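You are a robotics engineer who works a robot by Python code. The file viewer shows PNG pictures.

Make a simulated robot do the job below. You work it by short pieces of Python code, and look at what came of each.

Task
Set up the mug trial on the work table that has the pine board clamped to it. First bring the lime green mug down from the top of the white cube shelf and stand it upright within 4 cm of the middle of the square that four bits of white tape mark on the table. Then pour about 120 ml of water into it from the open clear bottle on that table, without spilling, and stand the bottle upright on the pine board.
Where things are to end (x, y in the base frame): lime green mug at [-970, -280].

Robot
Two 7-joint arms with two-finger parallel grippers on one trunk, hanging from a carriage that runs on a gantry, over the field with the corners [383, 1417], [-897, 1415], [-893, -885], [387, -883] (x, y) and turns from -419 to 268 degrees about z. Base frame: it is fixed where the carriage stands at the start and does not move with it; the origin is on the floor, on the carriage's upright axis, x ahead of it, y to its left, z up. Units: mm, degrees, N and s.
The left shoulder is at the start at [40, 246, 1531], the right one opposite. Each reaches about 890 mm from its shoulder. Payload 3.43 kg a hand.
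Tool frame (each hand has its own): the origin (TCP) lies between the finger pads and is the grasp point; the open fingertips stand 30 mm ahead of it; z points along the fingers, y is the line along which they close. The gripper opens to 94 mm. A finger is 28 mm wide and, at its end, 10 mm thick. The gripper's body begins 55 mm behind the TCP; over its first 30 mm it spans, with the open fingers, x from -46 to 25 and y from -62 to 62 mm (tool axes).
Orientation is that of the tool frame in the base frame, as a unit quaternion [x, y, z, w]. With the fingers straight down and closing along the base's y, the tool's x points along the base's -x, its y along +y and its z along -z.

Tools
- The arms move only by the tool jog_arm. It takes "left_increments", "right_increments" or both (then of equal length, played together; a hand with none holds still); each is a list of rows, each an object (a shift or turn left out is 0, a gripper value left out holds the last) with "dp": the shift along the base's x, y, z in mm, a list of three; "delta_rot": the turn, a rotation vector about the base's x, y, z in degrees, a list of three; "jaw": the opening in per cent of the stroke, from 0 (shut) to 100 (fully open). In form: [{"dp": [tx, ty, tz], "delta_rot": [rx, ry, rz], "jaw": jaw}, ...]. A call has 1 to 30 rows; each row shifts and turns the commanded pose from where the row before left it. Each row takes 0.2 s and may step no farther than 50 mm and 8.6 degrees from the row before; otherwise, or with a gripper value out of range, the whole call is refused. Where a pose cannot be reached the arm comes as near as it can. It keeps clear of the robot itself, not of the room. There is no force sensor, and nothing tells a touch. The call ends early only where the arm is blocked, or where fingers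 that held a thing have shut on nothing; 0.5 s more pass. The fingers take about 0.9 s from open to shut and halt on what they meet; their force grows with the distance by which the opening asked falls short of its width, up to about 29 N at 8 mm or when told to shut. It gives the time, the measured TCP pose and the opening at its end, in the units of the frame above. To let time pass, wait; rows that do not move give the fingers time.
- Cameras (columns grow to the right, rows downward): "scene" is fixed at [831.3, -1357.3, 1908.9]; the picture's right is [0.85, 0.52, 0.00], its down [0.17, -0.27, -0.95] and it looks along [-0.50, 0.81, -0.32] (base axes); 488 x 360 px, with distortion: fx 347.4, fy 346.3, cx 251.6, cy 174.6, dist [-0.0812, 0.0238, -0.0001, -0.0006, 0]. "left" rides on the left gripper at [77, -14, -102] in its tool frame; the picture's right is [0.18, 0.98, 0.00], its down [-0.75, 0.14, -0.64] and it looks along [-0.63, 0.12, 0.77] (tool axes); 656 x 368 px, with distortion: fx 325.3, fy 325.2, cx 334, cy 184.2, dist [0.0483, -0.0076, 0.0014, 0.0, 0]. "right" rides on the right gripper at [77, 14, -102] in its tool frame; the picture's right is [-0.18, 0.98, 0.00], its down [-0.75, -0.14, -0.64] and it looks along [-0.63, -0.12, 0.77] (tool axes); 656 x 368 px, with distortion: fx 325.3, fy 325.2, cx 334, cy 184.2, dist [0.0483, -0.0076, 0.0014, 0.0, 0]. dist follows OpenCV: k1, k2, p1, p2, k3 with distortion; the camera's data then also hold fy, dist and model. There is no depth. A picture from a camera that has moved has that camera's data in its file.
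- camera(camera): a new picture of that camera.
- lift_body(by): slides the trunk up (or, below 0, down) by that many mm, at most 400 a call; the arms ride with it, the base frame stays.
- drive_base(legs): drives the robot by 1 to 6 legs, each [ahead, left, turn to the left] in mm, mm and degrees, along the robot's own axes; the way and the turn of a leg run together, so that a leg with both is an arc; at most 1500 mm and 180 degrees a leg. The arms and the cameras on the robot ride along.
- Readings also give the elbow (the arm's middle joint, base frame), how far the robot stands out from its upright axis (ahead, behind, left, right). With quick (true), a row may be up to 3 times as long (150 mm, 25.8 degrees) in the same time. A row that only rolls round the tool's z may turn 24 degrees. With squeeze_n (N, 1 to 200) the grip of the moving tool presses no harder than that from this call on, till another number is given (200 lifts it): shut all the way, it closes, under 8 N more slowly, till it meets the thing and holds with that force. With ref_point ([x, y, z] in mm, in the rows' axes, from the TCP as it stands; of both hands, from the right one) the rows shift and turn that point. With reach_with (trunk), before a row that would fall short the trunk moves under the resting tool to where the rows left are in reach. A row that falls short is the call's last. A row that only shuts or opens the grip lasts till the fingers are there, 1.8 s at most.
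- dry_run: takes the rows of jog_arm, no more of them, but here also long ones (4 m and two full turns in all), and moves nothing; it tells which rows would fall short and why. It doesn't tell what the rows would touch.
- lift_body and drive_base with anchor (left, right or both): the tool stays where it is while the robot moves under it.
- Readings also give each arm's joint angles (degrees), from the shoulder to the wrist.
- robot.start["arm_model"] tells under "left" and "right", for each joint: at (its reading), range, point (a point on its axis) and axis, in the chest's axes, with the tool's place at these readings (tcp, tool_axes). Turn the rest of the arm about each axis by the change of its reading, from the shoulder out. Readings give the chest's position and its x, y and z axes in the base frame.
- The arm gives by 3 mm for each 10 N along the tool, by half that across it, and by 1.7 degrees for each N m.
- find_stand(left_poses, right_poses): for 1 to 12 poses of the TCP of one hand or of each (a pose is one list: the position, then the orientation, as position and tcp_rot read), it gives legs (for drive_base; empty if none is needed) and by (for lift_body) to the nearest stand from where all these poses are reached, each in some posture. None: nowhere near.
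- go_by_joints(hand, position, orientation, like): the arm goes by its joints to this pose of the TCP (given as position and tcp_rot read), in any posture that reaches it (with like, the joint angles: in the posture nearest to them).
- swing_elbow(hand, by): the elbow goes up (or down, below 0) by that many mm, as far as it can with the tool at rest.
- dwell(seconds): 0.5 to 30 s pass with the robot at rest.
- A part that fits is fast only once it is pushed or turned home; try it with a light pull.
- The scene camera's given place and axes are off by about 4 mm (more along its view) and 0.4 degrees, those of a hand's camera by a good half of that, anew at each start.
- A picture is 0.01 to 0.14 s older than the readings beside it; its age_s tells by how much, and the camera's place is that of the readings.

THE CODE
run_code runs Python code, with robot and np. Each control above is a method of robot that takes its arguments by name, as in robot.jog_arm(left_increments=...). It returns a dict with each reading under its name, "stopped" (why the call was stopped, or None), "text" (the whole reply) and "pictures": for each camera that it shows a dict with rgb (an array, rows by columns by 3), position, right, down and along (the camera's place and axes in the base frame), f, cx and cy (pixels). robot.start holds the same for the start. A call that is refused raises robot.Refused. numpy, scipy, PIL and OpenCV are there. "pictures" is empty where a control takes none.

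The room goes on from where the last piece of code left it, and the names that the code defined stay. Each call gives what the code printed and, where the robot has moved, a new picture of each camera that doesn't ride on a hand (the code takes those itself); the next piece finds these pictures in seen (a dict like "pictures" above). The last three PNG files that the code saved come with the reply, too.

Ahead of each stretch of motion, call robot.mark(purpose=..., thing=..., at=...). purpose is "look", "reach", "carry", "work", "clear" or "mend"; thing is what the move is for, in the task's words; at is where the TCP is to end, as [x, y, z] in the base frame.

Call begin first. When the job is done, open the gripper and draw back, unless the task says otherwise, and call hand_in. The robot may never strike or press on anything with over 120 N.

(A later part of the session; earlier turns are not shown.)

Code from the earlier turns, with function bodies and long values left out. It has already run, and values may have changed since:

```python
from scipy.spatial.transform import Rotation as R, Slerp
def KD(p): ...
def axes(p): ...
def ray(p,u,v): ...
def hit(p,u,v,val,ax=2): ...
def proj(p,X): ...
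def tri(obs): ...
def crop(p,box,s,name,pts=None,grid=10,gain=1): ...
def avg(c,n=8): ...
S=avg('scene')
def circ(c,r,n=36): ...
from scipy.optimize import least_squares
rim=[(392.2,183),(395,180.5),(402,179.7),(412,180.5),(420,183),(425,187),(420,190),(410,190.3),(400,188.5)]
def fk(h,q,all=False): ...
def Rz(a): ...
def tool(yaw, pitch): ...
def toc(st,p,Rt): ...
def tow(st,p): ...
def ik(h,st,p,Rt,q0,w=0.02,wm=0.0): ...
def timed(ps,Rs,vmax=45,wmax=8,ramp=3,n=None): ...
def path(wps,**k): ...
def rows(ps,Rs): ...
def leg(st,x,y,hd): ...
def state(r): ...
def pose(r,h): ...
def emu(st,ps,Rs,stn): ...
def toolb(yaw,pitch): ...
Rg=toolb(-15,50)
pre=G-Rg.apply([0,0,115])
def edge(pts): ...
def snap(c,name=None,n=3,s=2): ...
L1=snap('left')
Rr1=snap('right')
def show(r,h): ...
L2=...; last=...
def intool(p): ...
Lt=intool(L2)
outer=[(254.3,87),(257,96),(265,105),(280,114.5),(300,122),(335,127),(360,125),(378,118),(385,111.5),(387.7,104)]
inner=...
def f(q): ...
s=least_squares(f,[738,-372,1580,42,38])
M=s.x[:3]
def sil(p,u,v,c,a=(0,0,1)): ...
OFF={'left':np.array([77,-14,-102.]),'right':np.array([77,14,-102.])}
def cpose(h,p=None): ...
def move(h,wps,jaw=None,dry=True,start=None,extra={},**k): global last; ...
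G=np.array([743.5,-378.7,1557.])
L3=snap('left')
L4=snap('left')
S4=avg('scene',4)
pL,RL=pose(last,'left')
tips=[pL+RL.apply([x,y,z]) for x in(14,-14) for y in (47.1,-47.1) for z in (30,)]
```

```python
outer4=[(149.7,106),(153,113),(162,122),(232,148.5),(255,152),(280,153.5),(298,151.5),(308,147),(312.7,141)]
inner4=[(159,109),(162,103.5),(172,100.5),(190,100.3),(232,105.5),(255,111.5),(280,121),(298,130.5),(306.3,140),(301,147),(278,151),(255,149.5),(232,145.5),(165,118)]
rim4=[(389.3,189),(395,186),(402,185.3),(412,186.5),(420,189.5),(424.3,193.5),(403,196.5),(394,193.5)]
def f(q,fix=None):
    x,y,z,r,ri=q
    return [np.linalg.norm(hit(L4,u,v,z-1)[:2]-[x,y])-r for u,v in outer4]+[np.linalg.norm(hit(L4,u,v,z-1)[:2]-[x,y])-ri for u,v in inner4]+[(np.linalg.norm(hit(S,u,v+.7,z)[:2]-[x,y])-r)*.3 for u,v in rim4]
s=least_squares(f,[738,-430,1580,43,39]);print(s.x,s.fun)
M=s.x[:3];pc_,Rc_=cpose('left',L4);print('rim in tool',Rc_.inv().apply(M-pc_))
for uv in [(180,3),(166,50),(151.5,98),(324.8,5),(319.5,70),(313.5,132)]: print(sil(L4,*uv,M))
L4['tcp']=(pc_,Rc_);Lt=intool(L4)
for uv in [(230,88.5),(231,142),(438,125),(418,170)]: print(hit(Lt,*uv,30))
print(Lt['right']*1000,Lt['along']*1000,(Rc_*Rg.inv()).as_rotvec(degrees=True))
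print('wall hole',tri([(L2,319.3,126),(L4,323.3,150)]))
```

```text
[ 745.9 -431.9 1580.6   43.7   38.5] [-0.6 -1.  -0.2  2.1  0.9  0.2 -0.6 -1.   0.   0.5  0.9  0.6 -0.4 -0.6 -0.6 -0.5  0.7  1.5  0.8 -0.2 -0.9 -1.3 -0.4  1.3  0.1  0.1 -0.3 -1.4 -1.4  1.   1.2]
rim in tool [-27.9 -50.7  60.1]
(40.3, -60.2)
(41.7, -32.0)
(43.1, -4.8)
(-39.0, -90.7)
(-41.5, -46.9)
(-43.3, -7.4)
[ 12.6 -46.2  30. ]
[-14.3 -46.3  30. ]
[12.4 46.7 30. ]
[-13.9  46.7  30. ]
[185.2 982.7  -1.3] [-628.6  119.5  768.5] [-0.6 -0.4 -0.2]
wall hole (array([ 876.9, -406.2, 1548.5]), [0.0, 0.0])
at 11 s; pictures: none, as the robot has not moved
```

```python
G=np.array([745.5,-431.8,1556.]);Rg=Rc_
a=G-Rg.apply([0,0,62]);mid=pc_+Rg.apply([0,-18,-9])
print(robot.dry_run(left_increments=rows(*path([(pc_,Rg),(mid,Rg),(a,Rg),(G,Rg),(G+[-5,0,30],Rg)])))['text'])
robot.mark(purpose='mend',thing='lime green mug',at=a.tolist())
move('left',[(mid,Rg),(a,Rg)],vmax=16,ramp=2)
L5=snap('left');crop(L5,(200,30,460,200),5,'a.png',pts=np.r_[proj(L5,circ(M-[0,0,1],43.7)),proj(L5,circ(M-[0,0,1],38.5))]);print(a)
```

```text
every row is in reach
{'stopped': None, 'time_s': 12.5, 'left_position': [708.9, -421.7, 1600.2], 'left_tcp_rot': [0.122, 0.931, -0.044, 0.34], 'left_finger_gap': 94.2, 'left_joint angles': [73.4, 11.0, -1.8, 53.5, -12.3, -87.1, 19.0], 'left_elbow': [313.3, -256.7, 1554.9], 'chest position': [-159.4, -343.6, 1620.3]}
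6 rows; cam pose [ 709.6 -419.7 1598.3]
[ 706.7 -420.8 1603.1]
at 13 s; pictures: scene, left.png, a.png
```

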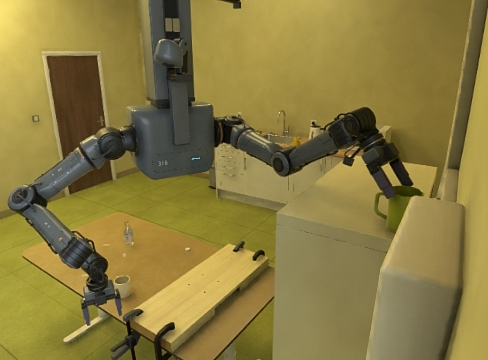

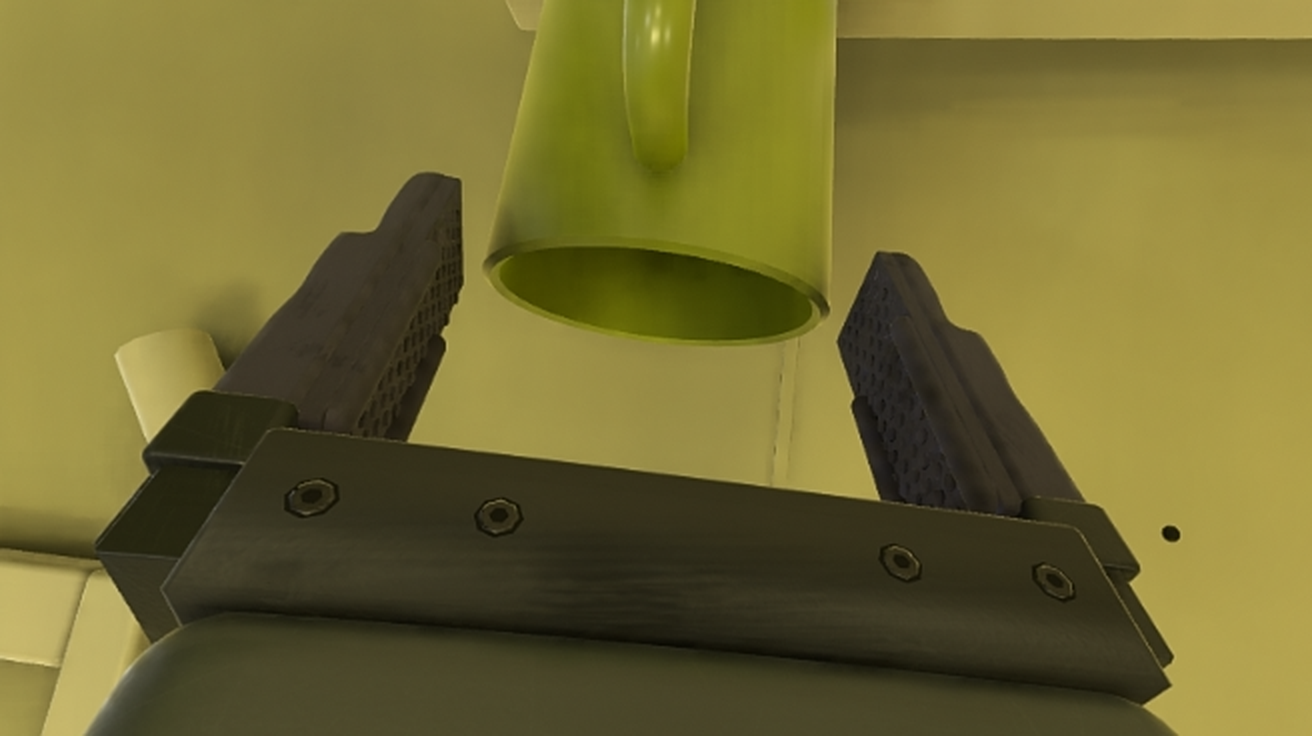

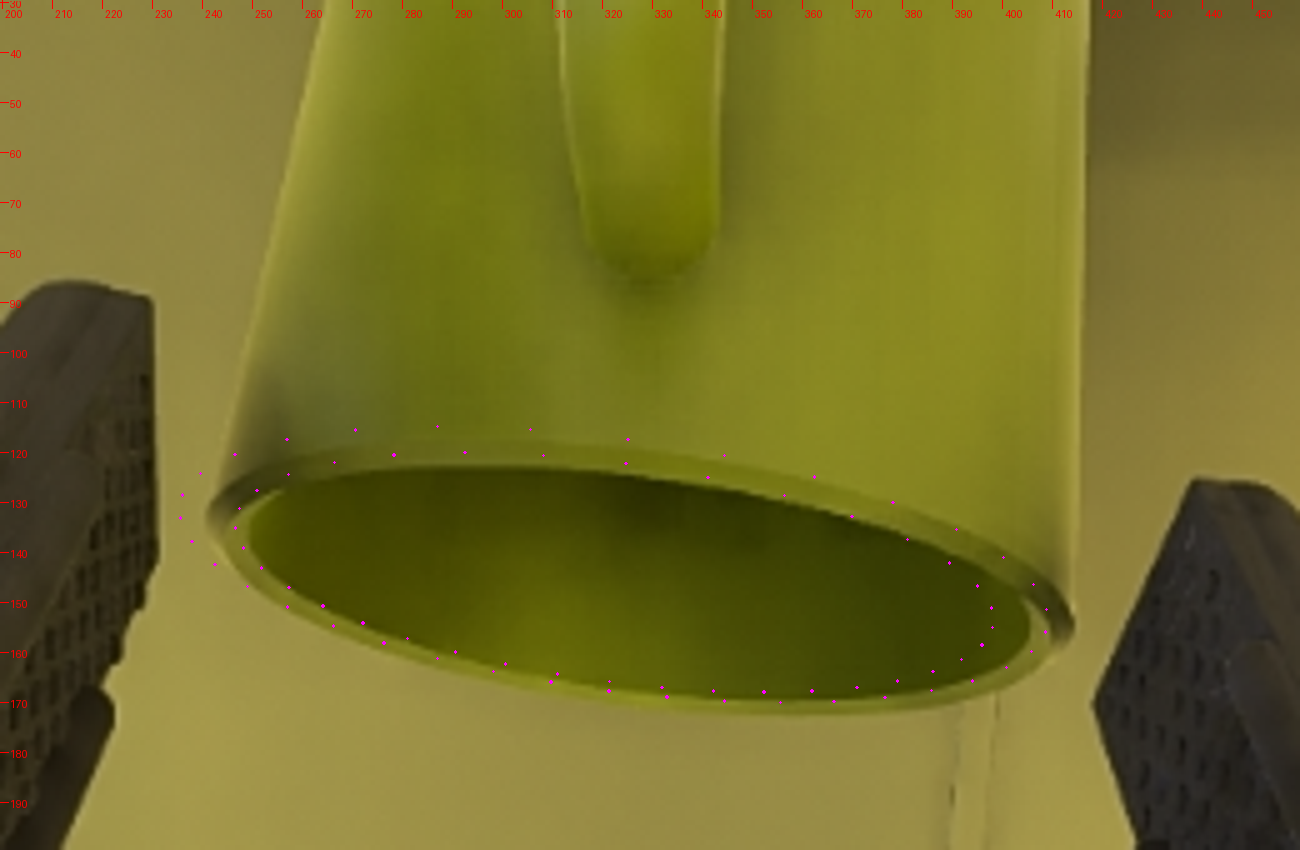

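```python
outer5=[(240.8,133),(245,141.5),(260,152.5),(285,162),(320,169.5),(360,172.3),(390,169.5),(406,164),(414.5,155)]
inner5=[(249.3,136),(258,127),(275,123.3),(300,122.5),(330,125),(360,131),(390,141.5),(405.7,154.5),(395,164.5),(360,169.3),(320,166.5),(285,159),(260,148.5)]
def f(q):
    x,y,z,ri=q
    return [np.linalg.norm(hit(L5,u,v,z-1)[:2]-[x,y])-43.6 for u,v in outer5]+[np.linalg.norm(hit(L5,u,v,z-1)[:2]-[x,y])-ri for u,v in inner5]
s=least_squares(f,[745,-430,1580,39]);print(s.x,s.fun)
M=s.x[:3];pc_,Rc_=cpose('left',L5);print('rim in tool',Rc_.inv().apply(M-pc_),Rc_.apply([0,0,1000]),Rc_.apply([0,1000,0]))
for uv in [(264,32),(253.5,80),(243,125),(417.5,32),(416,90),(414.5,145)]: print(sil(L5,*uv,M))
```

```text
[ 744.1 -429.2 1582.    38.2] [-0.8 -1.3 -0.3  0.9  1.8  0.9 -0.4 -0.9 -0.2  0.7  0.9  0.5 -0.  -0.3 -0.5 -0.   1.2  0.3 -1.1 -1.3 -0.4  0.1]
rim in tool [-16.8  -0.4  35.5] [ 622.9 -165.  -764.7] [257.3 966.3   1. ]
(40.1, -55.1)
(41.2, -28.6)
(42.5, -5.1)
(-39.8, -67.4)
(-41.6, -35.1)
(-43.0, -6.4)
at 13 s; pictures: none, as the robot has not moved
```

```python
G=pc_+Rg.apply([0,-0.4,55])
robot.mark(purpose='reach',thing='lime green mug',at=G.tolist())
move('left',[(G,Rg)],start=(pc_,Rg),vmax=15,ramp=2)
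L6=snap('left');S6=avg('scene',3);crop(S6,(355,135,445,245),8,'c.png',gain=1.3)
```

```text
{'stopped': None, 'time_s': 13.9, 'left_position': [743.4, -432.3, 1558.2], 'left_tcp_rot': [0.122, 0.931, -0.044, 0.34], 'left_finger_gap': 94.2, 'left_joint angles': [77.5, 11.2, -5.1, 37.8, -9.8, -75.3, 17.9], 'left_elbow': [317.5, -259.9, 1579.9], 'chest position': [-159.5, -343.6, 1620.3]}
5 rows; cam pose [ 744.4 -431.8 1556.2]
at 14 s; pictures: scene, left.png, c.png
```

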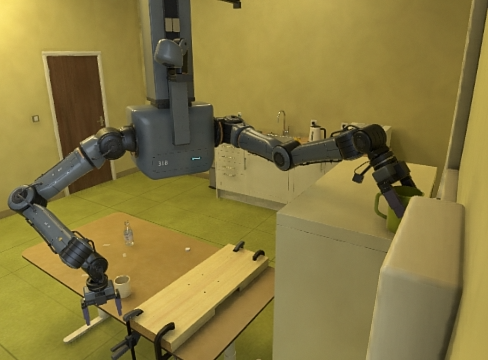

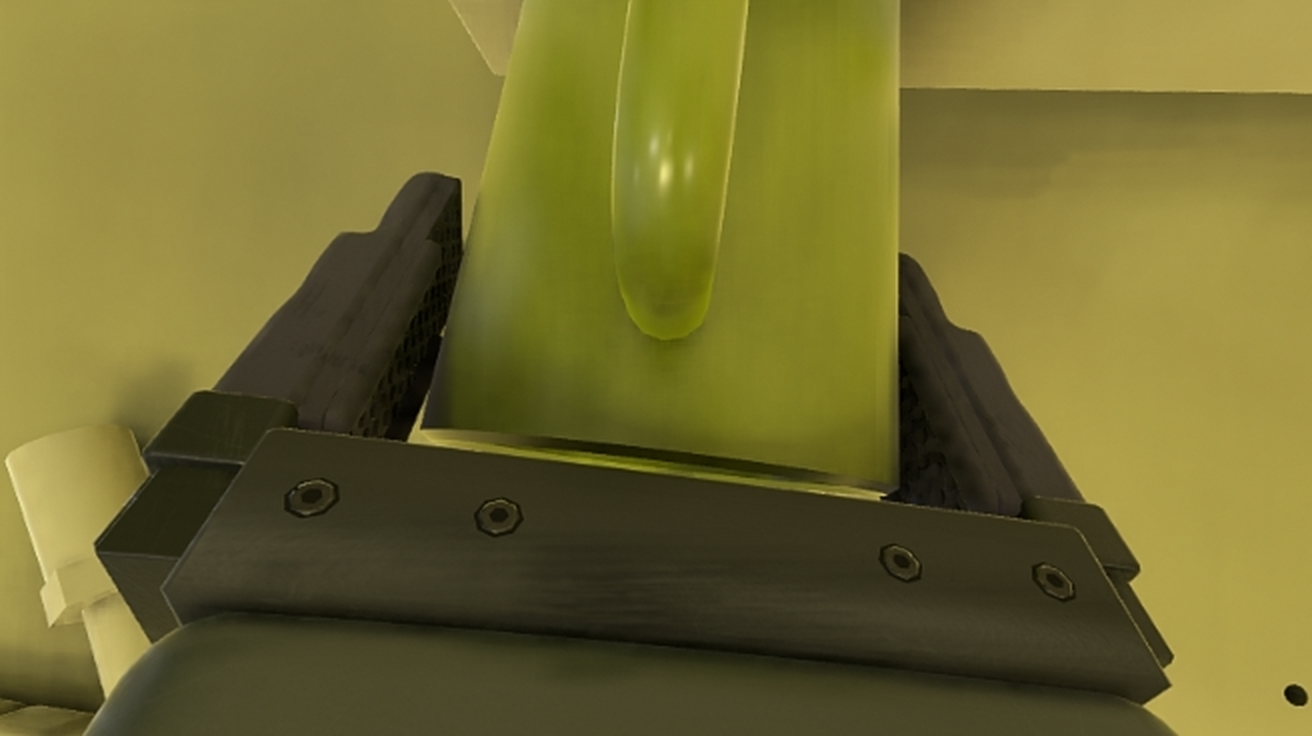

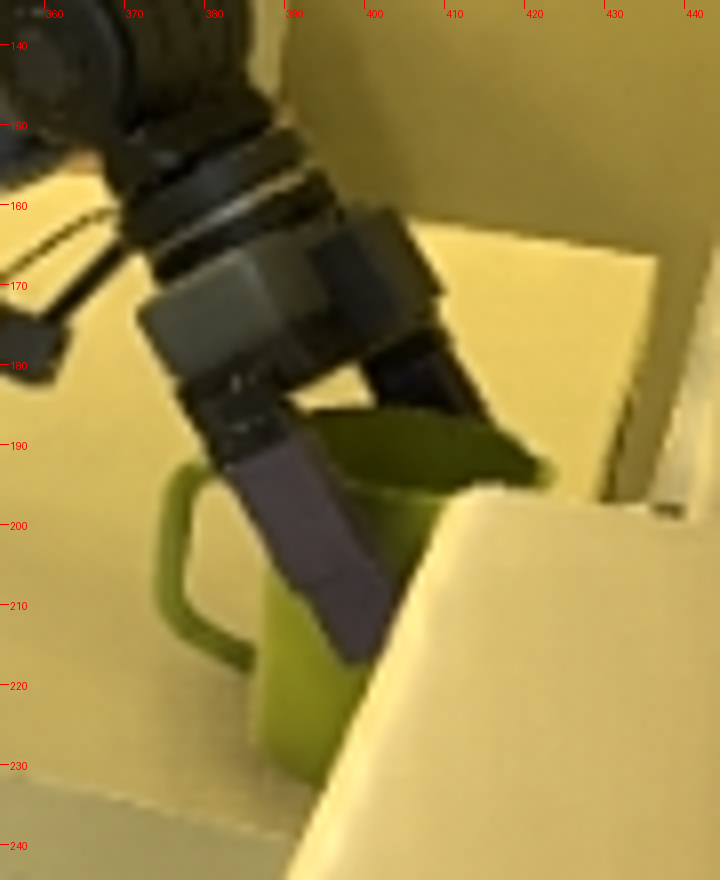

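```python
last=robot.jog_arm(left_increments=[{'jaw':0}]);show(last,'left')
L7=snap('left',s=1);Gp,GR=cpose('left',L7);print(Gp)
MUG=np.array([-970,-280,724.]);B=np.array([-955,-34,724.])
def pourposes(yaw,pitch,H=162,hg=68):
    Rb=toolb(yaw,pitch);g=B+[0,0,hg];fw=Rz(yaw).apply([1,0,0]);lf=Rz(yaw).apply([0,1,0])
    out=[(g-fw*120+[0,0,25],Rb),(g,Rb)]
    lip0=np.array([0,0,H-hg])+lf*12
    for a,back,up in[(30,110,60),(55,35,35),(75,18,22),(90,15,18),(102,12,18)]:
        Q=R.from_rotvec(-fw*np.radians(a));lip=MUG+[0,0,111+up]-lf*back
        out.append((lip-Q.apply(lip0),Q*Rb))
    return out
for st2,yaw in [([-430,-170,-180,1380],180),([-480,-200,-180,1380],195),([-500,-120,-170,1380],200)]:
    print(st2,yaw,'idle right',tow(st2,[273,-374,-531]))
    q=last['right_joint angles']
    for p,r_ in pourposes(yaw,25):
        q,e,pts=ik('right',st2,p,r_,q,wm=1);print(' R',p,q,round(e,1),pts[3],pts[5])
    q=[30,10,0,70,0,-60,0]
    for p,r_ in [(MUG+[0,0,300],toolb(145,50)),(MUG+[0,0,87],toolb(145,50)),(MUG+[45,-70,300],toolb(125,95))]:
        q,e,pts=ik('left',st2,p,r_,q,wm=1);print(' L',p,q,round(e,1),pts[3],pts[5])
```

```text
{'stopped': None, 'time_s': 15.0, 'left_position': [743.1, -432.0, 1558.6], 'left_tcp_rot': [0.121, 0.931, -0.044, 0.34], 'left_finger_gap': 91.8, 'left_joint angles': [77.4, 11.3, -5.0, 38.1, -9.9, -75.4, 18.0], 'left_elbow': [319.8, -259.5, 1577.8], 'chest position': [-159.4, -343.6, 1620.3]}
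[ 744.2 -431.5 1556.5]
[-430, -170, -180, 1380] 180 idle right [-703.  204.  849.]
 R [-835.  -34.  817.] [-11.8  18.1 -48.   88.7  43.7 -11.6  19.4] 0.0 [-423.   159.2 1053.5] [-662.8  -34.   897.3]
 R [-955.  -34.  792.] [  4.3  11.  -44.7  67.8  33.8 -10.7  26.4] 0.0 [-517.6  119.3 1045.9] [-782.8  -34.   872.3]
 R [-970.  -112.6  819.6] [ 14.1  -5.  -56.2  49.6  56.6 -16.1  -1.7] 0.0 [-568.4   20.6 1059.1] [-797.8 -152.7  889.1]
 R [-970.  -161.1  825.9] [  30.8  -17.7 -112.9   15.1   50.9  -59.4   27.1] 0.1 [-620.2  -54.5 1104.2] [-797.8 -226.8  872. ]
 R [-970.  -168.1  844.3] [  36.4  -18.6 -131.7   18.1   32.8  -78.6   32.1] 0.0 [-639.3  -54.2 1115.3] [-797.8 -245.6  865.1]
 R [-970. -171.  865.] [  40.6  -18.6 -138.5   23.2   23.   -88.    29.2] 0.0 [-657.   -51.6 1126.2] [-797.8 -251.3  865. ]
 R [-970.  -178.5  884.3] [  43.7  -19.4 -142.    26.5   14.1  -93.5   26.8] 0.0 [-668.5  -54.7 1136.8] [-797.8 -257.1  867.6]
 L [-970. -280. 1024.] [  9.3 -22.   16.3 106.  -52.7 -80.1  -0.2] 0.1 [-551.2 -297.4 1071.7] [-870.  -350.  1169.5]
 L [-970. -280.  811.] [  4.4  -4.6   0.6  75.7 -25.2 -43.7 -13.2] 0.0 [-526.8 -389.3 1045.6] [-870.  -350.1  956.6]
 L [-925. -350. 1024.] [  16.6    0.2  -11.5   99.1   -0.  -114.   -44.1] 36.2 [-596.  -411.3 1064. ] [-928.2 -339.1 1189.7]
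[-480, -200, -180, 1380] 195 idle right [-753.  174.  849.]
 R [-839.1   -2.9  817. ] [-20.6  34.2 -41.4  97.   27.2  -2.8  24.8] 0.0 [-439.6  219.5 1098.6] [-672.8   41.6  897.3]
 R [-955.  -34.  792.] [ -3.2  24.  -42.   79.5  19.3  -4.3  26.6] 0.0 [-525.3  165.  1061.3] [-788.7   10.6  872.3]
 R [-1013.3  -118.3   819.6] [  8.6   8.8 -53.4  66.9  40.2 -12.4  -5.2] 0.0 [-588.9   73.  1048. ] [-836.6 -112.5  889.1]
 R [-1000.8  -165.2   825.9] [ 12.2  -3.8 -60.8  49.5  57.9  -6.8 -25.5] 0.0 [-605.8   -3.7 1054.6] [-817.4 -184.1  872. ]
 R [-999.  -171.9  844.3] [ 14.1 -10.5 -61.3  37.7  66.5   0.5 -39.9] 0.0 [-614.5  -42.7 1065.6] [-812.6 -202.2  865.1]
 R [-998.2 -174.7  865. ] [ 14.2 -14.1 -57.3  33.2  69.9   9.6 -53.4] 0.0 [-615.3  -61.8 1071.8] [-811.1 -207.7  865. ]
 R [-996.3 -182.   884.3] [ 12.9 -16.2 -51.4  33.5  70.   19.6 -67.2] 0.0 [-610.4  -71.6 1074. ] [-809.6 -213.3  867.6]
 L [-970. -280. 1024.] [ -1.8 -22.    6.1 115.4 -42.2 -79.8  -4.5] 0.1 [-541.3 -322.4 1063.8] [-870.  -350.  1169.5]
 L [-970. -280.  811.] [ -4.   -4.8  -5.3  84.4 -20.4 -43.9 -12.5] 0.0 [-527.6 -414.9 1041.3] [-870.  -350.1  956.6]
 L [-925. -350. 1024.] [   8.4    0.8  -16.3  108.7   -0.  -114.   -39. ] 46.4 [-599.5 -442.2 1049.2] [-921.2 -342.  1182.9]
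[-500, -120, -170, 1380] 200 idle right [-833.8  200.9  849. ]
 R [-842.2    7.   817. ] [-27.1  29.9 -41.4  99.1  34.2  -1.5  20.1] 0.0 [-492.6  284.8 1098.9] [-680.4   66.   897.3]
 R [-955.  -34.  792.] [-10.1  22.1 -40.8  84.   26.1  -5.   23. ] 0.0 [-568.2  228.1 1059.3] [-793.2   24.9  872.3]
 R [-1027.3  -122.7   819.6] [  5.7   6.2 -50.6  67.5  44.7 -12.   -8.2] 0.0 [-636.8  118.6 1044.3] [-851.7 -101.5  889.1]
 R [-1010.7  -168.3   825.9] [ 10.6  -7.2 -56.8  47.5  61.4  -5.  -27.4] 0.0 [-646.9   34.6 1056. ] [-826.4 -171.2  872. ]
 R [-1008.3  -174.8   844.3] [ 13.1 -14.8 -55.   34.1  69.1   4.4 -41.4] 0.0 [-651.6   -9.6 1071.4] [-819.9 -188.8  865.1]
 R [-1007.3  -177.6   865. ] [ 12.9 -18.9 -46.9  30.3  70.9  17.2 -56.5] 0.0 [-649.   -29.5 1079.6] [-818.  -194.1  865. ]
 R [-1004.7  -184.7   884.3] [ 11.3 -20.9 -39.5  32.5  69.1  28.6 -71.9] 0.0 [-640.9  -36.2 1081.3] [-816.  -199.6  867.6]
 L [-970. -280. 1024.] [  8.  -22.   16.4 107.7 -83.  -78.2  21.6] 10.2 [-590.1 -265.3 1069.9] [-868.9 -343.8 1163. ]
 L [-970. -280.  811.] [ -0.1  -0.8  -5.5  81.  -33.1 -43.2  -8.7] 0.0 [-528.3 -367.1 1041.3] [-870.  -350.1  956.6]
 L [-925. -350. 1024.] [  10.8    0.9  -16.1  106.4   -0.  -114.   -49.3] 41.7 [-588.7 -381.9 1052.7] [-923.1 -339.4 1185.9]
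at 15 s; pictures: scene, left.png
```

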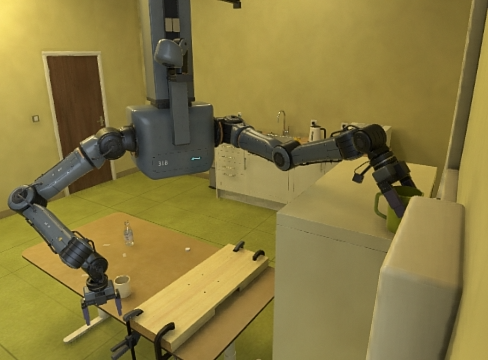

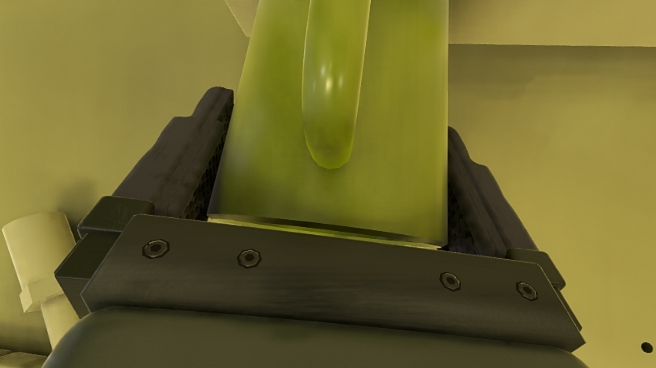

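```python
import time
time.sleep(1)
r=robot.camera(camera='left');print(r['text'])
L7=snap('left');S7=avg('scene',3);crop(S7,(355,135,445,245),8,'c.png',gain=1.3)
```

```text
taken
at 15 s; pictures: left.png, c.png
```

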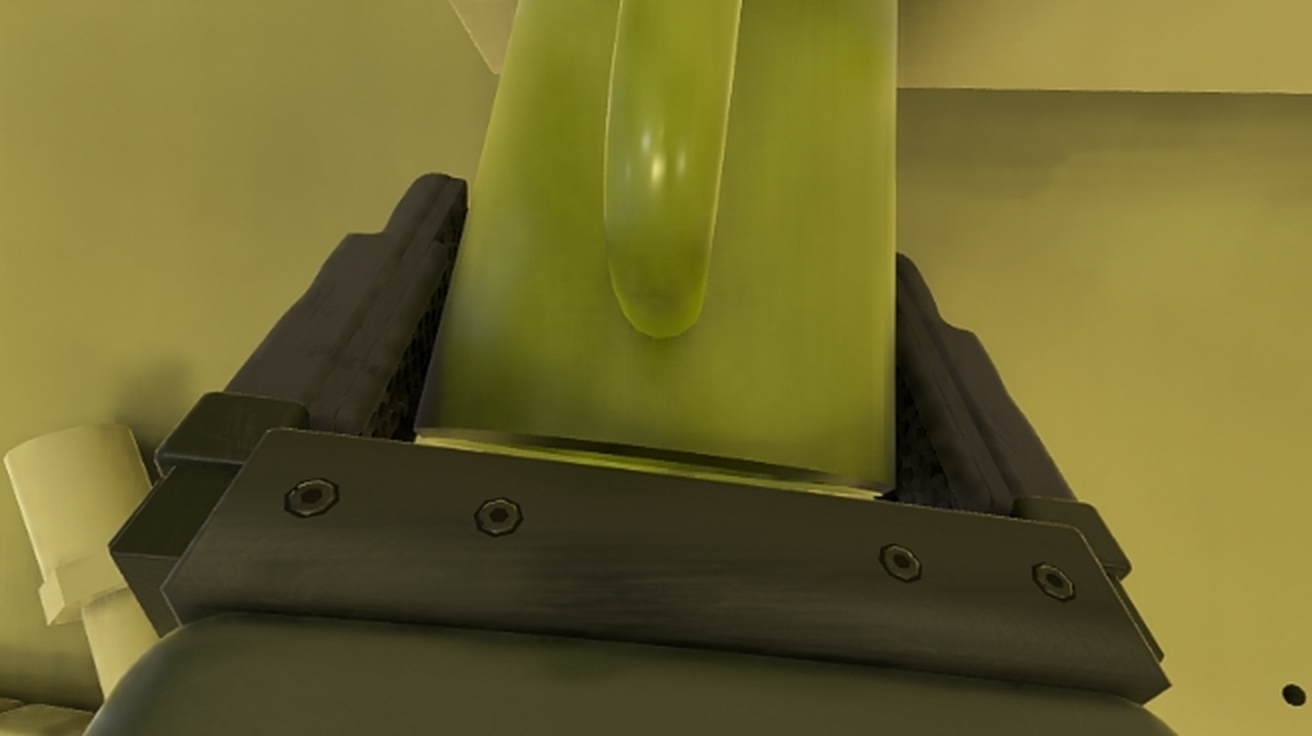

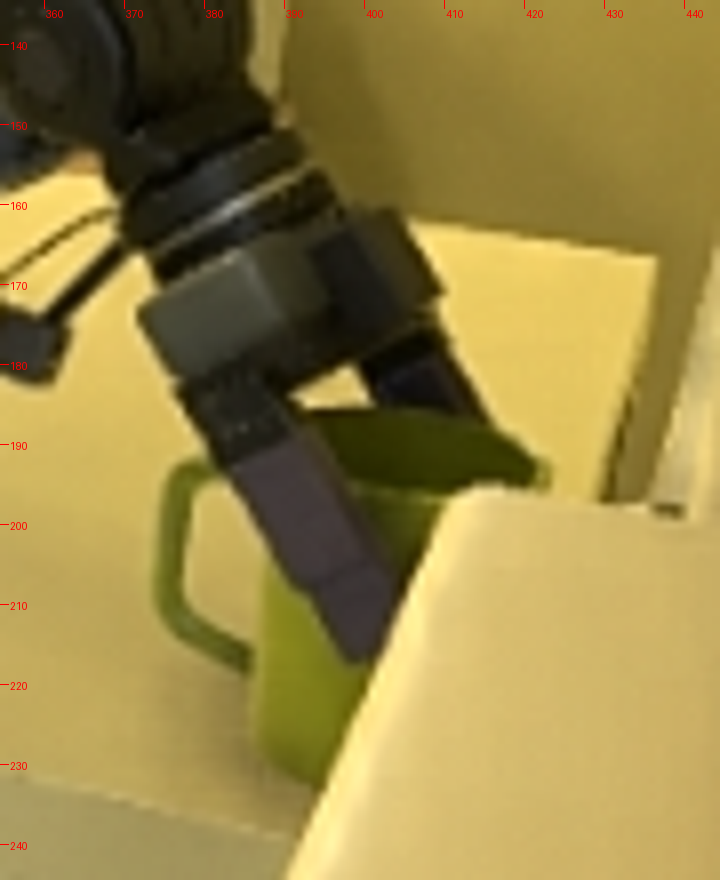

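```python
robot.mark(purpose='carry',thing='lime green mug',at=[-970,-280,811])
move('left',[(Gp+[-8,-3,32],GR)],start=(Gp,GR),vmax=12,ramp=2)
L8=snap('left');S8=avg('scene',3);pL,RL=cpose('left',L8)
tips=[pL+RL.apply([x,y,z]) for x in(14,-14) for y in (-56,) for z in (30,)]
crop(S8,(345,125,435,235),10,'c.png',gain=1.3,pts=np.r_[proj(S8,tips),proj(S8,circ(pL+[0,0,26],44))])
```

```text
{'stopped': None, 'time_s': 16.2, 'left_position': [733.4, -435.9, 1589.8], 'left_tcp_rot': [0.122, 0.931, -0.044, 0.34], 'left_finger_gap': 91.8, 'left_joint angles': [79.5, 10.7, -4.9, 39.5, -10.0, -79.1, 18.0], 'left_elbow': [315.8, -261.4, 1590.6], 'chest position': [-159.6, -343.6, 1620.3]}
4 rows; cam pose [ 734.9 -436.3 1590.3]
at 16 s; pictures: scene, left.png, c.png
```

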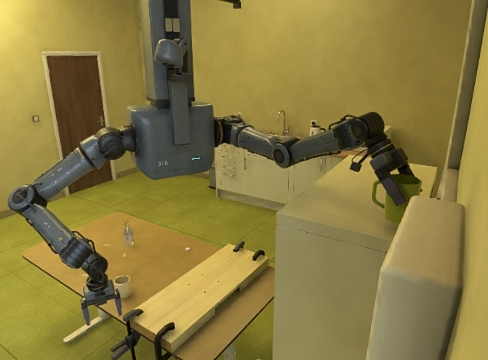

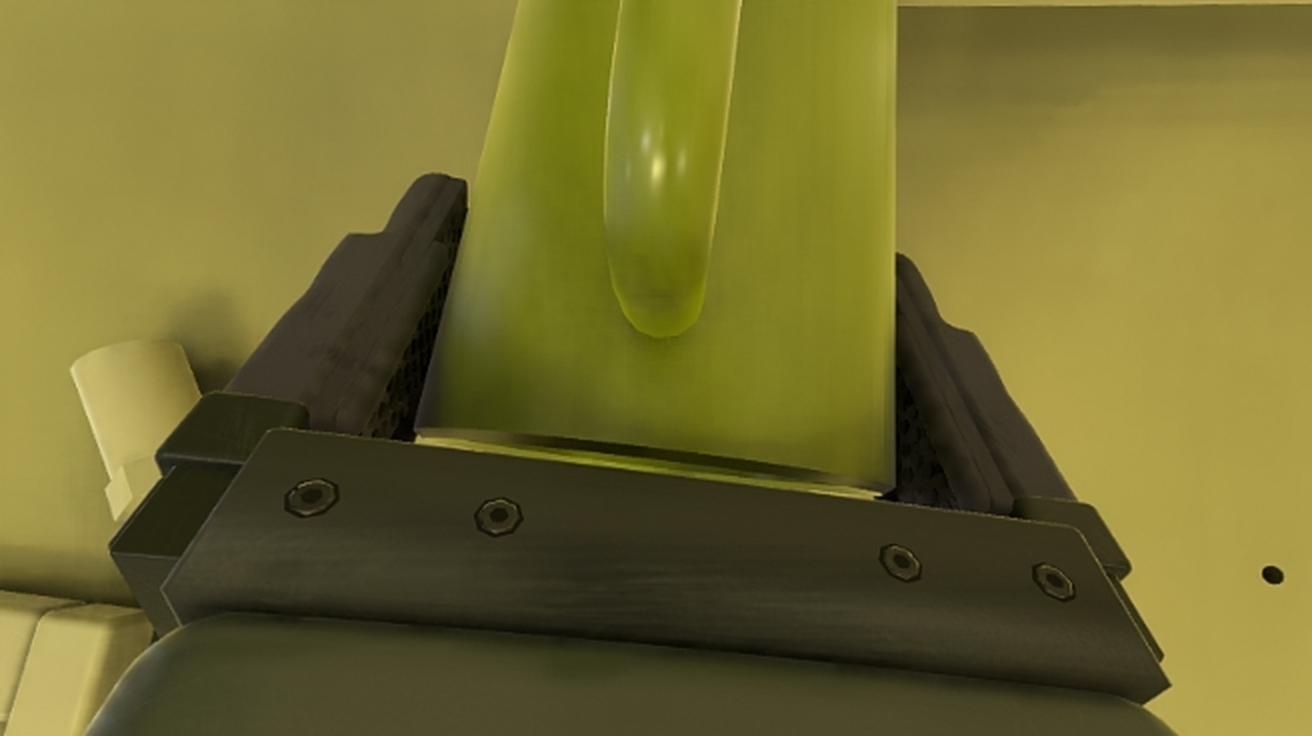

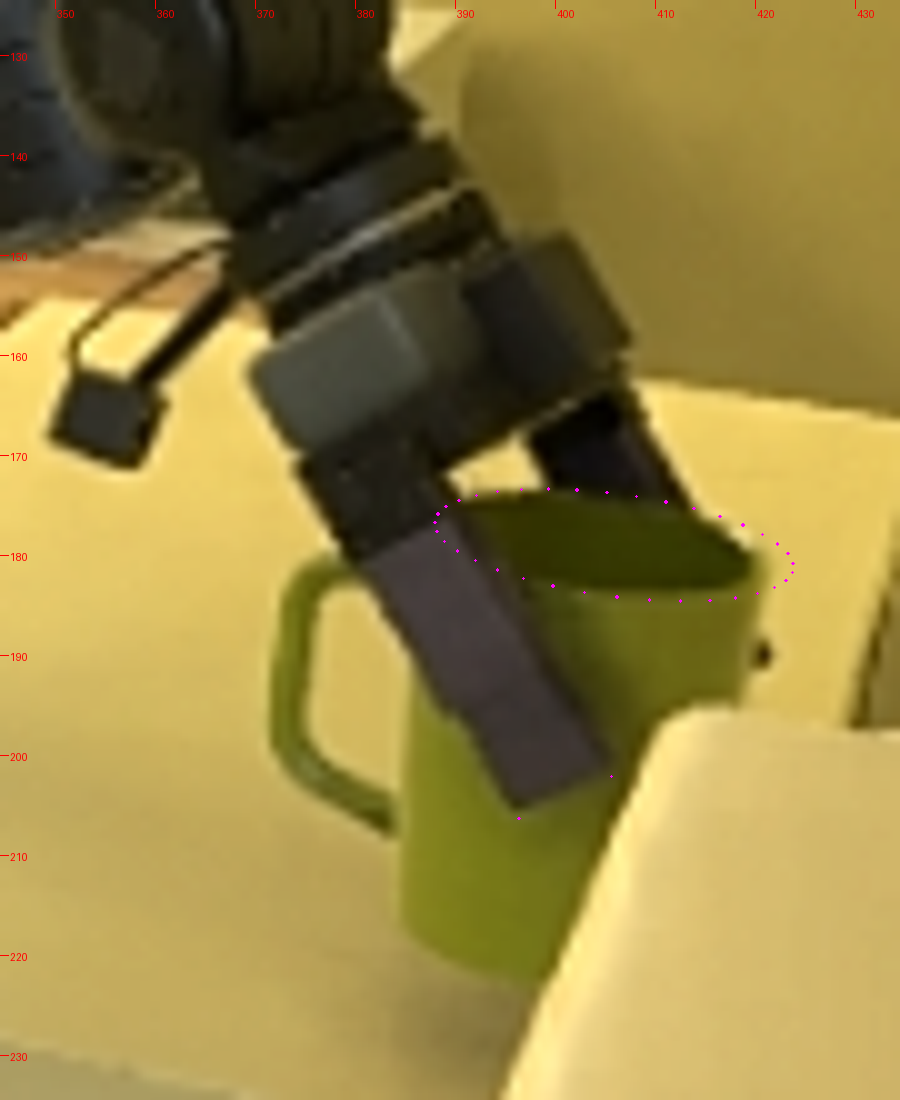

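```python
def viewpose(yaw,pitch,el=63,dist=320):
    Rv=toolb(yaw,pitch);c=MUG+[0,0,111]+dist*np.array([-np.cos(np.radians(el))*np.cos(np.radians(yaw)),-np.cos(np.radians(el))*np.sin(np.radians(yaw)),np.sin(np.radians(el))])
    return c-Rv.apply(OFF['left']),Rv
for st2 in ([-460,-190,-180,1400],[-470,-170,-188,1400],[-480,-130,-190,1400]):
    print(st2,'idle right',tow(st2,[273,-374,-531]))
    q=last['right_joint angles']
    for p,r_ in pourposes(205,25):
        q,e,pts=ik('right',st2,p,r_,q,wm=1);print(' R',p,q,round(e,1),pts[3],pts[5])
    q=[30,10,0,70,0,-60,0]
    for p,r_ in [(MUG+[0,0,300],toolb(165,50)),(MUG+[0,0,87],toolb(165,50)),viewpose(150,82),viewpose(125,82),viewpose(105,82)]:
        q,e,pts=ik('left',st2,p,r_,q,wm=1);print(' L',p,q,round(e,1),pts[3],pts[5])
```

```text
[-460, -190, -180, 1400] idle right [-733.  184.  869.]
 R [-846.2   16.7  817. ] [-13.9  37.5 -41.6  89.8  15.8   3.9  28.2] 0.0 [-455.1  245.7 1121.1] [-690.2   89.5  897.3]
 R [-955.  -34.  792.] [  3.3  24.6 -44.1  70.6   9.4   3.6  27.7] 0.0 [-540.9  177.1 1084.7] [-798.9   38.8  872.3]
 R [-1040.7  -128.3   819.6] [ 17.4   7.1 -55.3  53.2  28.3  -4.8   1.2] 0.0 [-618.6   72.6 1081.6] [-867.7  -91.9  889.1]
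 R [-1020.2  -172.3   825.9] [ 19.1  -5.1 -63.2  37.1  47.4  -0.9 -17.4] 0.0 [-622.7   -1.6 1088. ] [-836.4 -159.1  872. ]
 R [-1017.3  -178.6   844.3] [ 19.5 -14.3 -53.9  24.   53.9  14.  -37.4] 0.0 [-624.7  -52.1 1102.6] [-828.4 -176.1  865.1]
 R [-1016.1  -181.2   865. ] [ 18.  -17.1 -42.3  24.3  53.   27.6 -58.4] 0.0 [-620.2  -63.7 1105.3] [-826.1 -181.2  865. ]
 R [-1012.9  -188.1   884.3] [ 16.2 -17.6 -38.   27.8  51.6  34.7 -73.8] 0.0 [-612.1  -64.7 1102.5] [-823.6 -186.4  867.6]
 L [-970. -280. 1024.] [  1.8   6.3 -24.2 113.    2.7 -72.7   8.6] 0.0 [-539.4 -460.9 1063. ] [-852.  -311.6 1169.5]
 L [-970. -280.  811.] [  2.1   6.8 -28.8  79.    4.3 -38.8  12.4] 0.0 [-539.9 -461.5 1063.1] [-852.  -311.6  956.6]
 L [-929.5 -319.5 1029.8] [   9.3   -3.2  -14.3  109.1    3.8 -111.1  -18.8] 0.0 [-584.2 -409.6 1071.4] [-906.6 -332.8 1218. ]
 L [-950.  -332.9 1029.8] [  12.4   -7.    -7.4  104.5    1.6 -112.2  -47.9] 0.0 [-602.2 -390.9 1078.7] [-934.8 -354.6 1218. ]
 L [-969.3 -336.6 1029.8] [  16.5   -8.6   -4.2   99.     0.9 -113.2  -69.5] 0.0 [-624.8 -383.  1088. ] [-962.5 -362.1 1218. ]
[-470, -170, -188, 1400] idle right [-688.3  238.4  869. ]
 R [-846.2   16.7  817. ] [ -7.3  33.3 -47.1  87.9  10.9   2.1  24.1] 0.0 [-435.9  242.1 1103.9] [-690.2   89.5  897.3]
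 R [-955.  -34.  792.] [  8.5  18.2 -49.3  66.2   6.3   3.3  23.9] 0.0 [-531.7  171.6 1077.5] [-798.9   38.8  872.3]
 R [-1040.7  -128.3   819.6] [ 21.3  -2.1 -60.5  43.4  26.8  -1.9   0.5] 0.0 [-616.5   59.  1091.2] [-867.7  -91.9  889.1]
 R [-1020.2  -172.3   825.9] [ 20.3 -19.  -51.9  22.2  40.3  14.2 -27.7] 0.1 [-619.2  -35.5 1113.9] [-836.4 -159.1  872. ]
 R [-1017.3  -178.6   844.3] [ 14.9 -22.  -31.8  28.3  33.1  30.2 -65.8] 6.7 [-598.8  -46.9 1109.2] [-826.2 -170.7  870. ]
 R [-1016.1  -181.2   865. ] [ 13.3 -22.  -30.9  30.9  33.3  35.9 -81.2] 10.1 [-590.9  -47.6 1106.3] [-822.6 -172.9  872.2]
 R [-1012.9  -188.1   884.3] [ 12.  -22.  -30.8  33.1  32.7  40.4 -93.6] 10.8 [-584.6  -48.4 1104.3] [-819.8 -177.3  875.1]
 L [-970. -280. 1024.] [ -8.    6.8 -12.1 121.6   0.2 -72.5   7.6] 0.0 [-532.2 -443.9 1061.9] [-852.  -311.6 1169.5]
 L [-970. -280.  811.] [ -7.7   8.4 -17.1  87.6   3.5 -38.6  10.1] 0.0 [-534.5 -450.4 1062.5] [-852.  -311.6  956.6]
 L [-929.5 -319.5 1029.8] [   2.    -0.6   -4.6  118.3    5.1 -112.8  -22. ] 0.0 [-585.7 -396.5 1062.6] [-906.6 -332.8 1218. ]
 L [-950.  -332.9 1029.8] [   5.8   -5.7    3.6  113.9    0.2 -114.   -50.4] 1.7 [-604.1 -367.4 1067.6] [-934.2 -354.5 1216.8]
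 L [-969.3 -336.6 1029.8] [   9.6   -6.7    6.2  108.8    0.  -114.   -72.2] 8.7 [-625.1 -360.3 1073.1] [-959.9 -361.5 1212.1]
[-480, -130, -190, 1400] idle right [-683.9  285.7  869. ]
 R [-846.2   16.7  817. ] [ -6.2  29.3 -51.   87.7  12.6  -0.2  20.8] 0.0 [-438.2  259.3 1092.3] [-690.2   89.5  897.3]
 R [-955.  -34.  792.] [  8.8  13.7 -52.4  64.9   8.4   1.6  21.5] 0.0 [-536.   187.  1071.9] [-798.9   38.8  872.3]
 R [-1040.7  -128.3   819.6] [ 22.1  -9.7 -62.7  35.7  28.9  -0.2   0. ] 0.0 [-626.5   60.2 1100.4] [-867.7  -91.9  889.1]
 R [-1020.2  -172.3   825.9] [ 16.7 -22.  -46.7  26.6  36.1  16.  -38.1] 13.9 [-609.1   -7.5 1113.5] [-832.  -148.6  882.5]
 R [-1017.3  -178.6   844.3] [ 13.7 -22.  -45.6  30.4  39.8  22.1 -58.8] 27.4 [-594.5   -9.7 1108.2] [-819.6 -154.2  885.5]
 R [-1016.1  -181.2   865. ] [ 11.9 -22.  -43.3  33.1  39.9  28.6 -75.5] 31.1 [-586.   -10.4 1105.2] [-815.6 -155.7  887.6]
 R [-1012.9  -188.1   884.3] [ 10.5 -22.  -42.3  35.4  39.   33.6 -88.9] 32.2 [-579.5  -11.2 1103.2] [-812.5 -159.5  890.4]
 L [-970. -280. 1024.] [-13.5  -3.    4.8 125.8 -16.9 -71.9   7. ] 0.0 [-511.4 -358.8 1063.7] [-852.  -311.6 1169.5]
 L [-970. -280.  811.] [-13.8   3.5  -2.9  91.7  -3.7 -37.6   3. ] 0.0 [-515.7 -393.1 1064.1] [-852.  -311.6  956.6]
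 L [-929.5 -319.5 1029.8] [  -1.7   -2.9    5.5  122.7    1.9 -113.5  -27.4] 0.0 [-580.4 -347.9 1060.7] [-906.6 -332.8 1218. ]
 L [-950.  -332.9 1029.8] [   2.7   -6.2   11.8  118.     0.  -114.   -56.9] 6.8 [-602.8 -327.4 1064.4] [-932.2 -354.  1213.3]
 L [-969.3 -336.6 1029.8] [   6.6   -6.5   13.8  112.9    0.  -114.   -78.2] 15.1 [-624.7 -323.3 1068.3] [-957.3 -360.4 1207.8]
at 16 s; pictures: none, as the robot has not moved
```

```python
print('chair hub',hit(Rr1,138,163,100),'wheel',hit(Rr1,135,93,30),hit(L1,30,63,30))
for z in (500,800,1000): print(z,[hit(Rr1,u,v,z) for u,v in [(20,130),(165,180),(90,270),(70,360),(0,360)]])
st1=state(last);st2=[-480,-270,-180,1390]
q=last['right_joint angles']
for p,r_ in pourposes(203,25):
    q,e,pts=ik('right',st2,p,r_,q,wm=1);print(' R',p,q,round(e,1),pts[3],pts[5])
q=[30,10,0,70,0,-60,0]
for p,r_ in [(MUG+[0,0,260],toolb(152,50)),(MUG+[0,0,87],toolb(152,50)),viewpose(135,82)]:
    q,e,pts=ik('left',st2,p,r_,q,wm=1);print(' L',p,q,round(e,1),pts[3],pts[5])
a,b=toc(st2,MUG+[0,0,87+140],toolb(152,50));cp=tow(st1,a);print(cp)
pL,RL=cpose('left');yw=lambda a:Rz(a+15)*RL
wps=[(pL,RL),([610,-560,1600],yw(-30)),([430,-700,1555],yw(-48)),([310,-660,1370],yw(-57)),(cp,yw(-58))]
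ps,Rs=path(wps,vmax=36,ramp=4);print(len(ps));q=last['left_joint angles']
def edge(pts):
    seg=np.linspace(pts[3],pts[5],30);return np.min(np.linalg.norm(np.c_[np.maximum(0,398-seg[:,0]),np.maximum(0,seg[:,2]-1470),np.maximum(0,-515-seg[:,1])],axis=1))
for p,r_ in list(zip(ps,Rs))[::2]:
    q,e,pts=ik('left',st1,p,r_,q,wm=.5);print(p,q,round(e,1),pts[3],round(edge(pts)),'cam',p+r_.apply([77,-14,-102]))
print(robot.dry_run(left_increments=rows(ps,Rs))['text'])
```

```text
chair hub [  -72.3 -1876.2   100. ] wheel [ -238.2 -1655.     30. ] [   79.4 -1646.3    30. ]
500 [array([ -328.9, -1579.1,   500. ]), array([  -31.3, -1463.5,   500. ]), array([   26.5, -2008.5,   500. ]), array([  292.8, -2765. ,   500. ]), array([   83. , -2977.5,   500. ])]
800 [array([ -258. , -1220.6,   800. ]), array([  -89.5, -1155.2,   800. ]), array([  -56.8, -1463.7,   800. ]), array([   94., -1892.,   800.]), array([  -24.8, -2012.4,   800. ])]
1000 [array([-210.8, -981.6, 1000. ]), array([-128.3, -949.6, 1000. ]), array([ -112.3, -1100.5,  1000. ]), array([  -38.6, -1310. ,  1000. ]), array([  -96.7, -1368.9,  1000. ])]
 R [-844.5   12.9  817. ] [-21.   44.5 -35.1  91.9  16.    8.6  33.2] 0.0 [-452.7  200.9 1143.7] [-686.    80.2  897.3]
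 R [-955.  -34.  792.] [ -2.3  32.9 -39.1  76.    8.2   6.1  31.4] 0.0 [-532.6  143.5 1094.1] [-796.5   33.3  872.3]
 R [-1035.4  -125.9   819.6] [ 10.   18.4 -49.9  67.8  26.2  -6.5   0.5] 0.0 [-596.7   60.6 1069.5] [-861.2  -95.6  889.1]
 R [-1016.5  -170.6   825.9] [ 10.9   9.4 -58.4  59.4  45.9  -3.8 -23.2] 0.0 [-600.4    5.3 1060.8] [-832.2 -163.8  872. ]
 R [-1013.7  -177.    844.3] [ 12.2   5.2 -61.4  52.8  56.1   1.4 -39.3] 0.0 [-606.3  -20.7 1061. ] [-824.9 -181.1  865. ]
 R [-1012.6  -179.7   865. ] [ 12.4   3.2 -61.6  50.3  61.1   6.8 -52.2] 0.0 [-607.4  -32.3 1061.4] [-822.7 -186.3  865. ]
 R [-1009.6  -186.6   884.3] [ 11.8   1.9 -60.2  50.1  63.3  12.3 -64. ] 0.0 [-604.6  -39.5 1060.9] [-820.4 -191.6  867.6]
 L [-970. -280.  984.] [  1.7   2.7 -28.7 107.2  -5.1 -67.3   7.3] 0.0 [-557.4 -517.  1051.8] [-862.2 -337.3 1129.5]
 L [-970. -280.  811.] [  3.6   4.4 -34.   78.9  -0.8 -39.7   8.6] 0.0 [-567.3 -524.7 1053.2] [-862.2 -337.3  956.6]
 L [-941.1 -328.7 1029.8] [  11.1   -7.5  -20.6  106.5    0.5 -112.2  -24. ] 0.0 [-612.9 -461.1 1067.4] [-922.4 -347.4 1218. ]
[ 271.  -581.3 1181.3]
28
[ 734.9 -436.3 1590.3] [ 78.9  11.2  -4.6  40.7 -10.3 -79.6  18.3] 0.0 [ 319.  -263.5 1587. ] 140 cam [ 610.9 -417.8 1618.7]
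[ 717.  -455.6 1594. ] [ 76.9   9.5  -3.8  45.5 -11.7 -82.4  18.7] 0.0 [ 314.5 -271.6 1574.8] 133 cam [ 593.8 -432.3 1622.3]
[ 673.9 -500.  1598.7] [ 73.    5.1  -2.4  54.5 -13.9 -87.4  18.9] 0.0 [ 301.2 -293.  1551.7] 123 cam [ 553.4 -465.6 1627.1]
[ 622.5 -548.9 1600. ] [ 69.5  -0.4  -1.8  62.2 -15.8 -91.7  18.8] 0.0 [ 281.9 -318.8 1530.9] 123 cam [ 506.3 -501.8 1628.4]
[ 570.7 -597.2 1597.2] [ 66.7  -5.7  -3.2  67.4 -16.7 -94.3  19.2] 0.0 [ 260.3 -343.4 1515.6] 132 cam [ 459.4 -539.5 1625.6]
[ 520.1 -646.  1587.5] [ 64.2 -10.4  -6.3  70.1 -16.9 -94.9  20.3] 0.0 [ 237.9 -364.4 1503.5] 145 cam [ 414.  -579.2 1615.8]
[ 465.9 -688.1 1570.5] [ 60.5 -14.8  -9.6  73.2 -17.4 -95.   20.9] 0.0 [ 212.4 -380.8 1486.5] 160 cam [ 366.4 -611.8 1598.9]
[ 406.2 -698.3 1537.6] [ 51.4 -17.8 -12.6  83.1 -18.8 -96.9  19.8] 0.0 [ 177.5 -382.1 1444.3] 173 cam [ 314.4 -612.8 1566. ]
[ 362.9 -687.8 1482.6] [ 40.1 -16.8 -17.3  92.8 -19.4 -96.   19.9] 0.0 [ 145.3 -359.4 1393.7] 176 cam [ 275.5 -598.  1511. ]
[ 330.2 -673.6 1421.4] [ 29.9 -13.6 -21.5  99.3 -20.1 -91.9  20.2] 0.0 [ 117.  -324.3 1351.7] 174 cam [ 246.7 -580.  1449.8]
[ 305.9 -656.2 1357.1] [ 21.3  -8.6 -24.9 103.  -20.8 -85.4  21.1] 0.0 [  95.2 -280.4 1320.3] 167 cam [ 226.2 -559.4 1385.5]
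[ 287.4 -632.9 1292.7] [ 15.   -0.7 -29.9 104.8 -18.5 -77.4  23.8] 0.0 [  87.9 -226.  1300.3] 177 cam [ 208.3 -535.6 1321.1]
[ 274.8 -604.6 1229. ] [ 10.1   7.1 -34.4 104.7 -14.1 -68.5  24.8] 0.0 [  84.7 -173.  1291.6] 189 cam [ 196.3 -506.8 1257.3]
[ 271.2 -585.3 1189.2] [  7.5  11.2 -36.4 103.3 -11.5 -62.4  24.8] 0.0 [  82.8 -144.9 1290.6] 192 cam [ 193.1 -487.2 1217.6]
every row is in reach
at 16 s; pictures: scene
```

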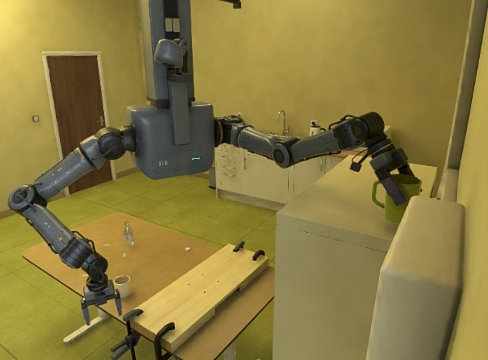

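```python
last=robot.jog_arm(left_increments=rows(ps,Rs));show(last,'left')
L9=snap('left');S9=snap('scene',s=3)
```

```text
{'stopped': None, 'time_s': 22.2, 'left_position': [269.1, -579.7, 1181.0], 'left_tcp_rot': [0.454, 0.824, -0.163, 0.298], 'left_finger_gap': 91.8, 'left_joint angles': [8.7, 13.2, -38.6, 102.4, -12.3, -61.3, 28.1], 'left_elbow': [89.4, -136.7, 1295.4], 'chest position': [-158.8, -344.8, 1621.8]}
at 22 s; pictures: scene, left.png, scene.png
```

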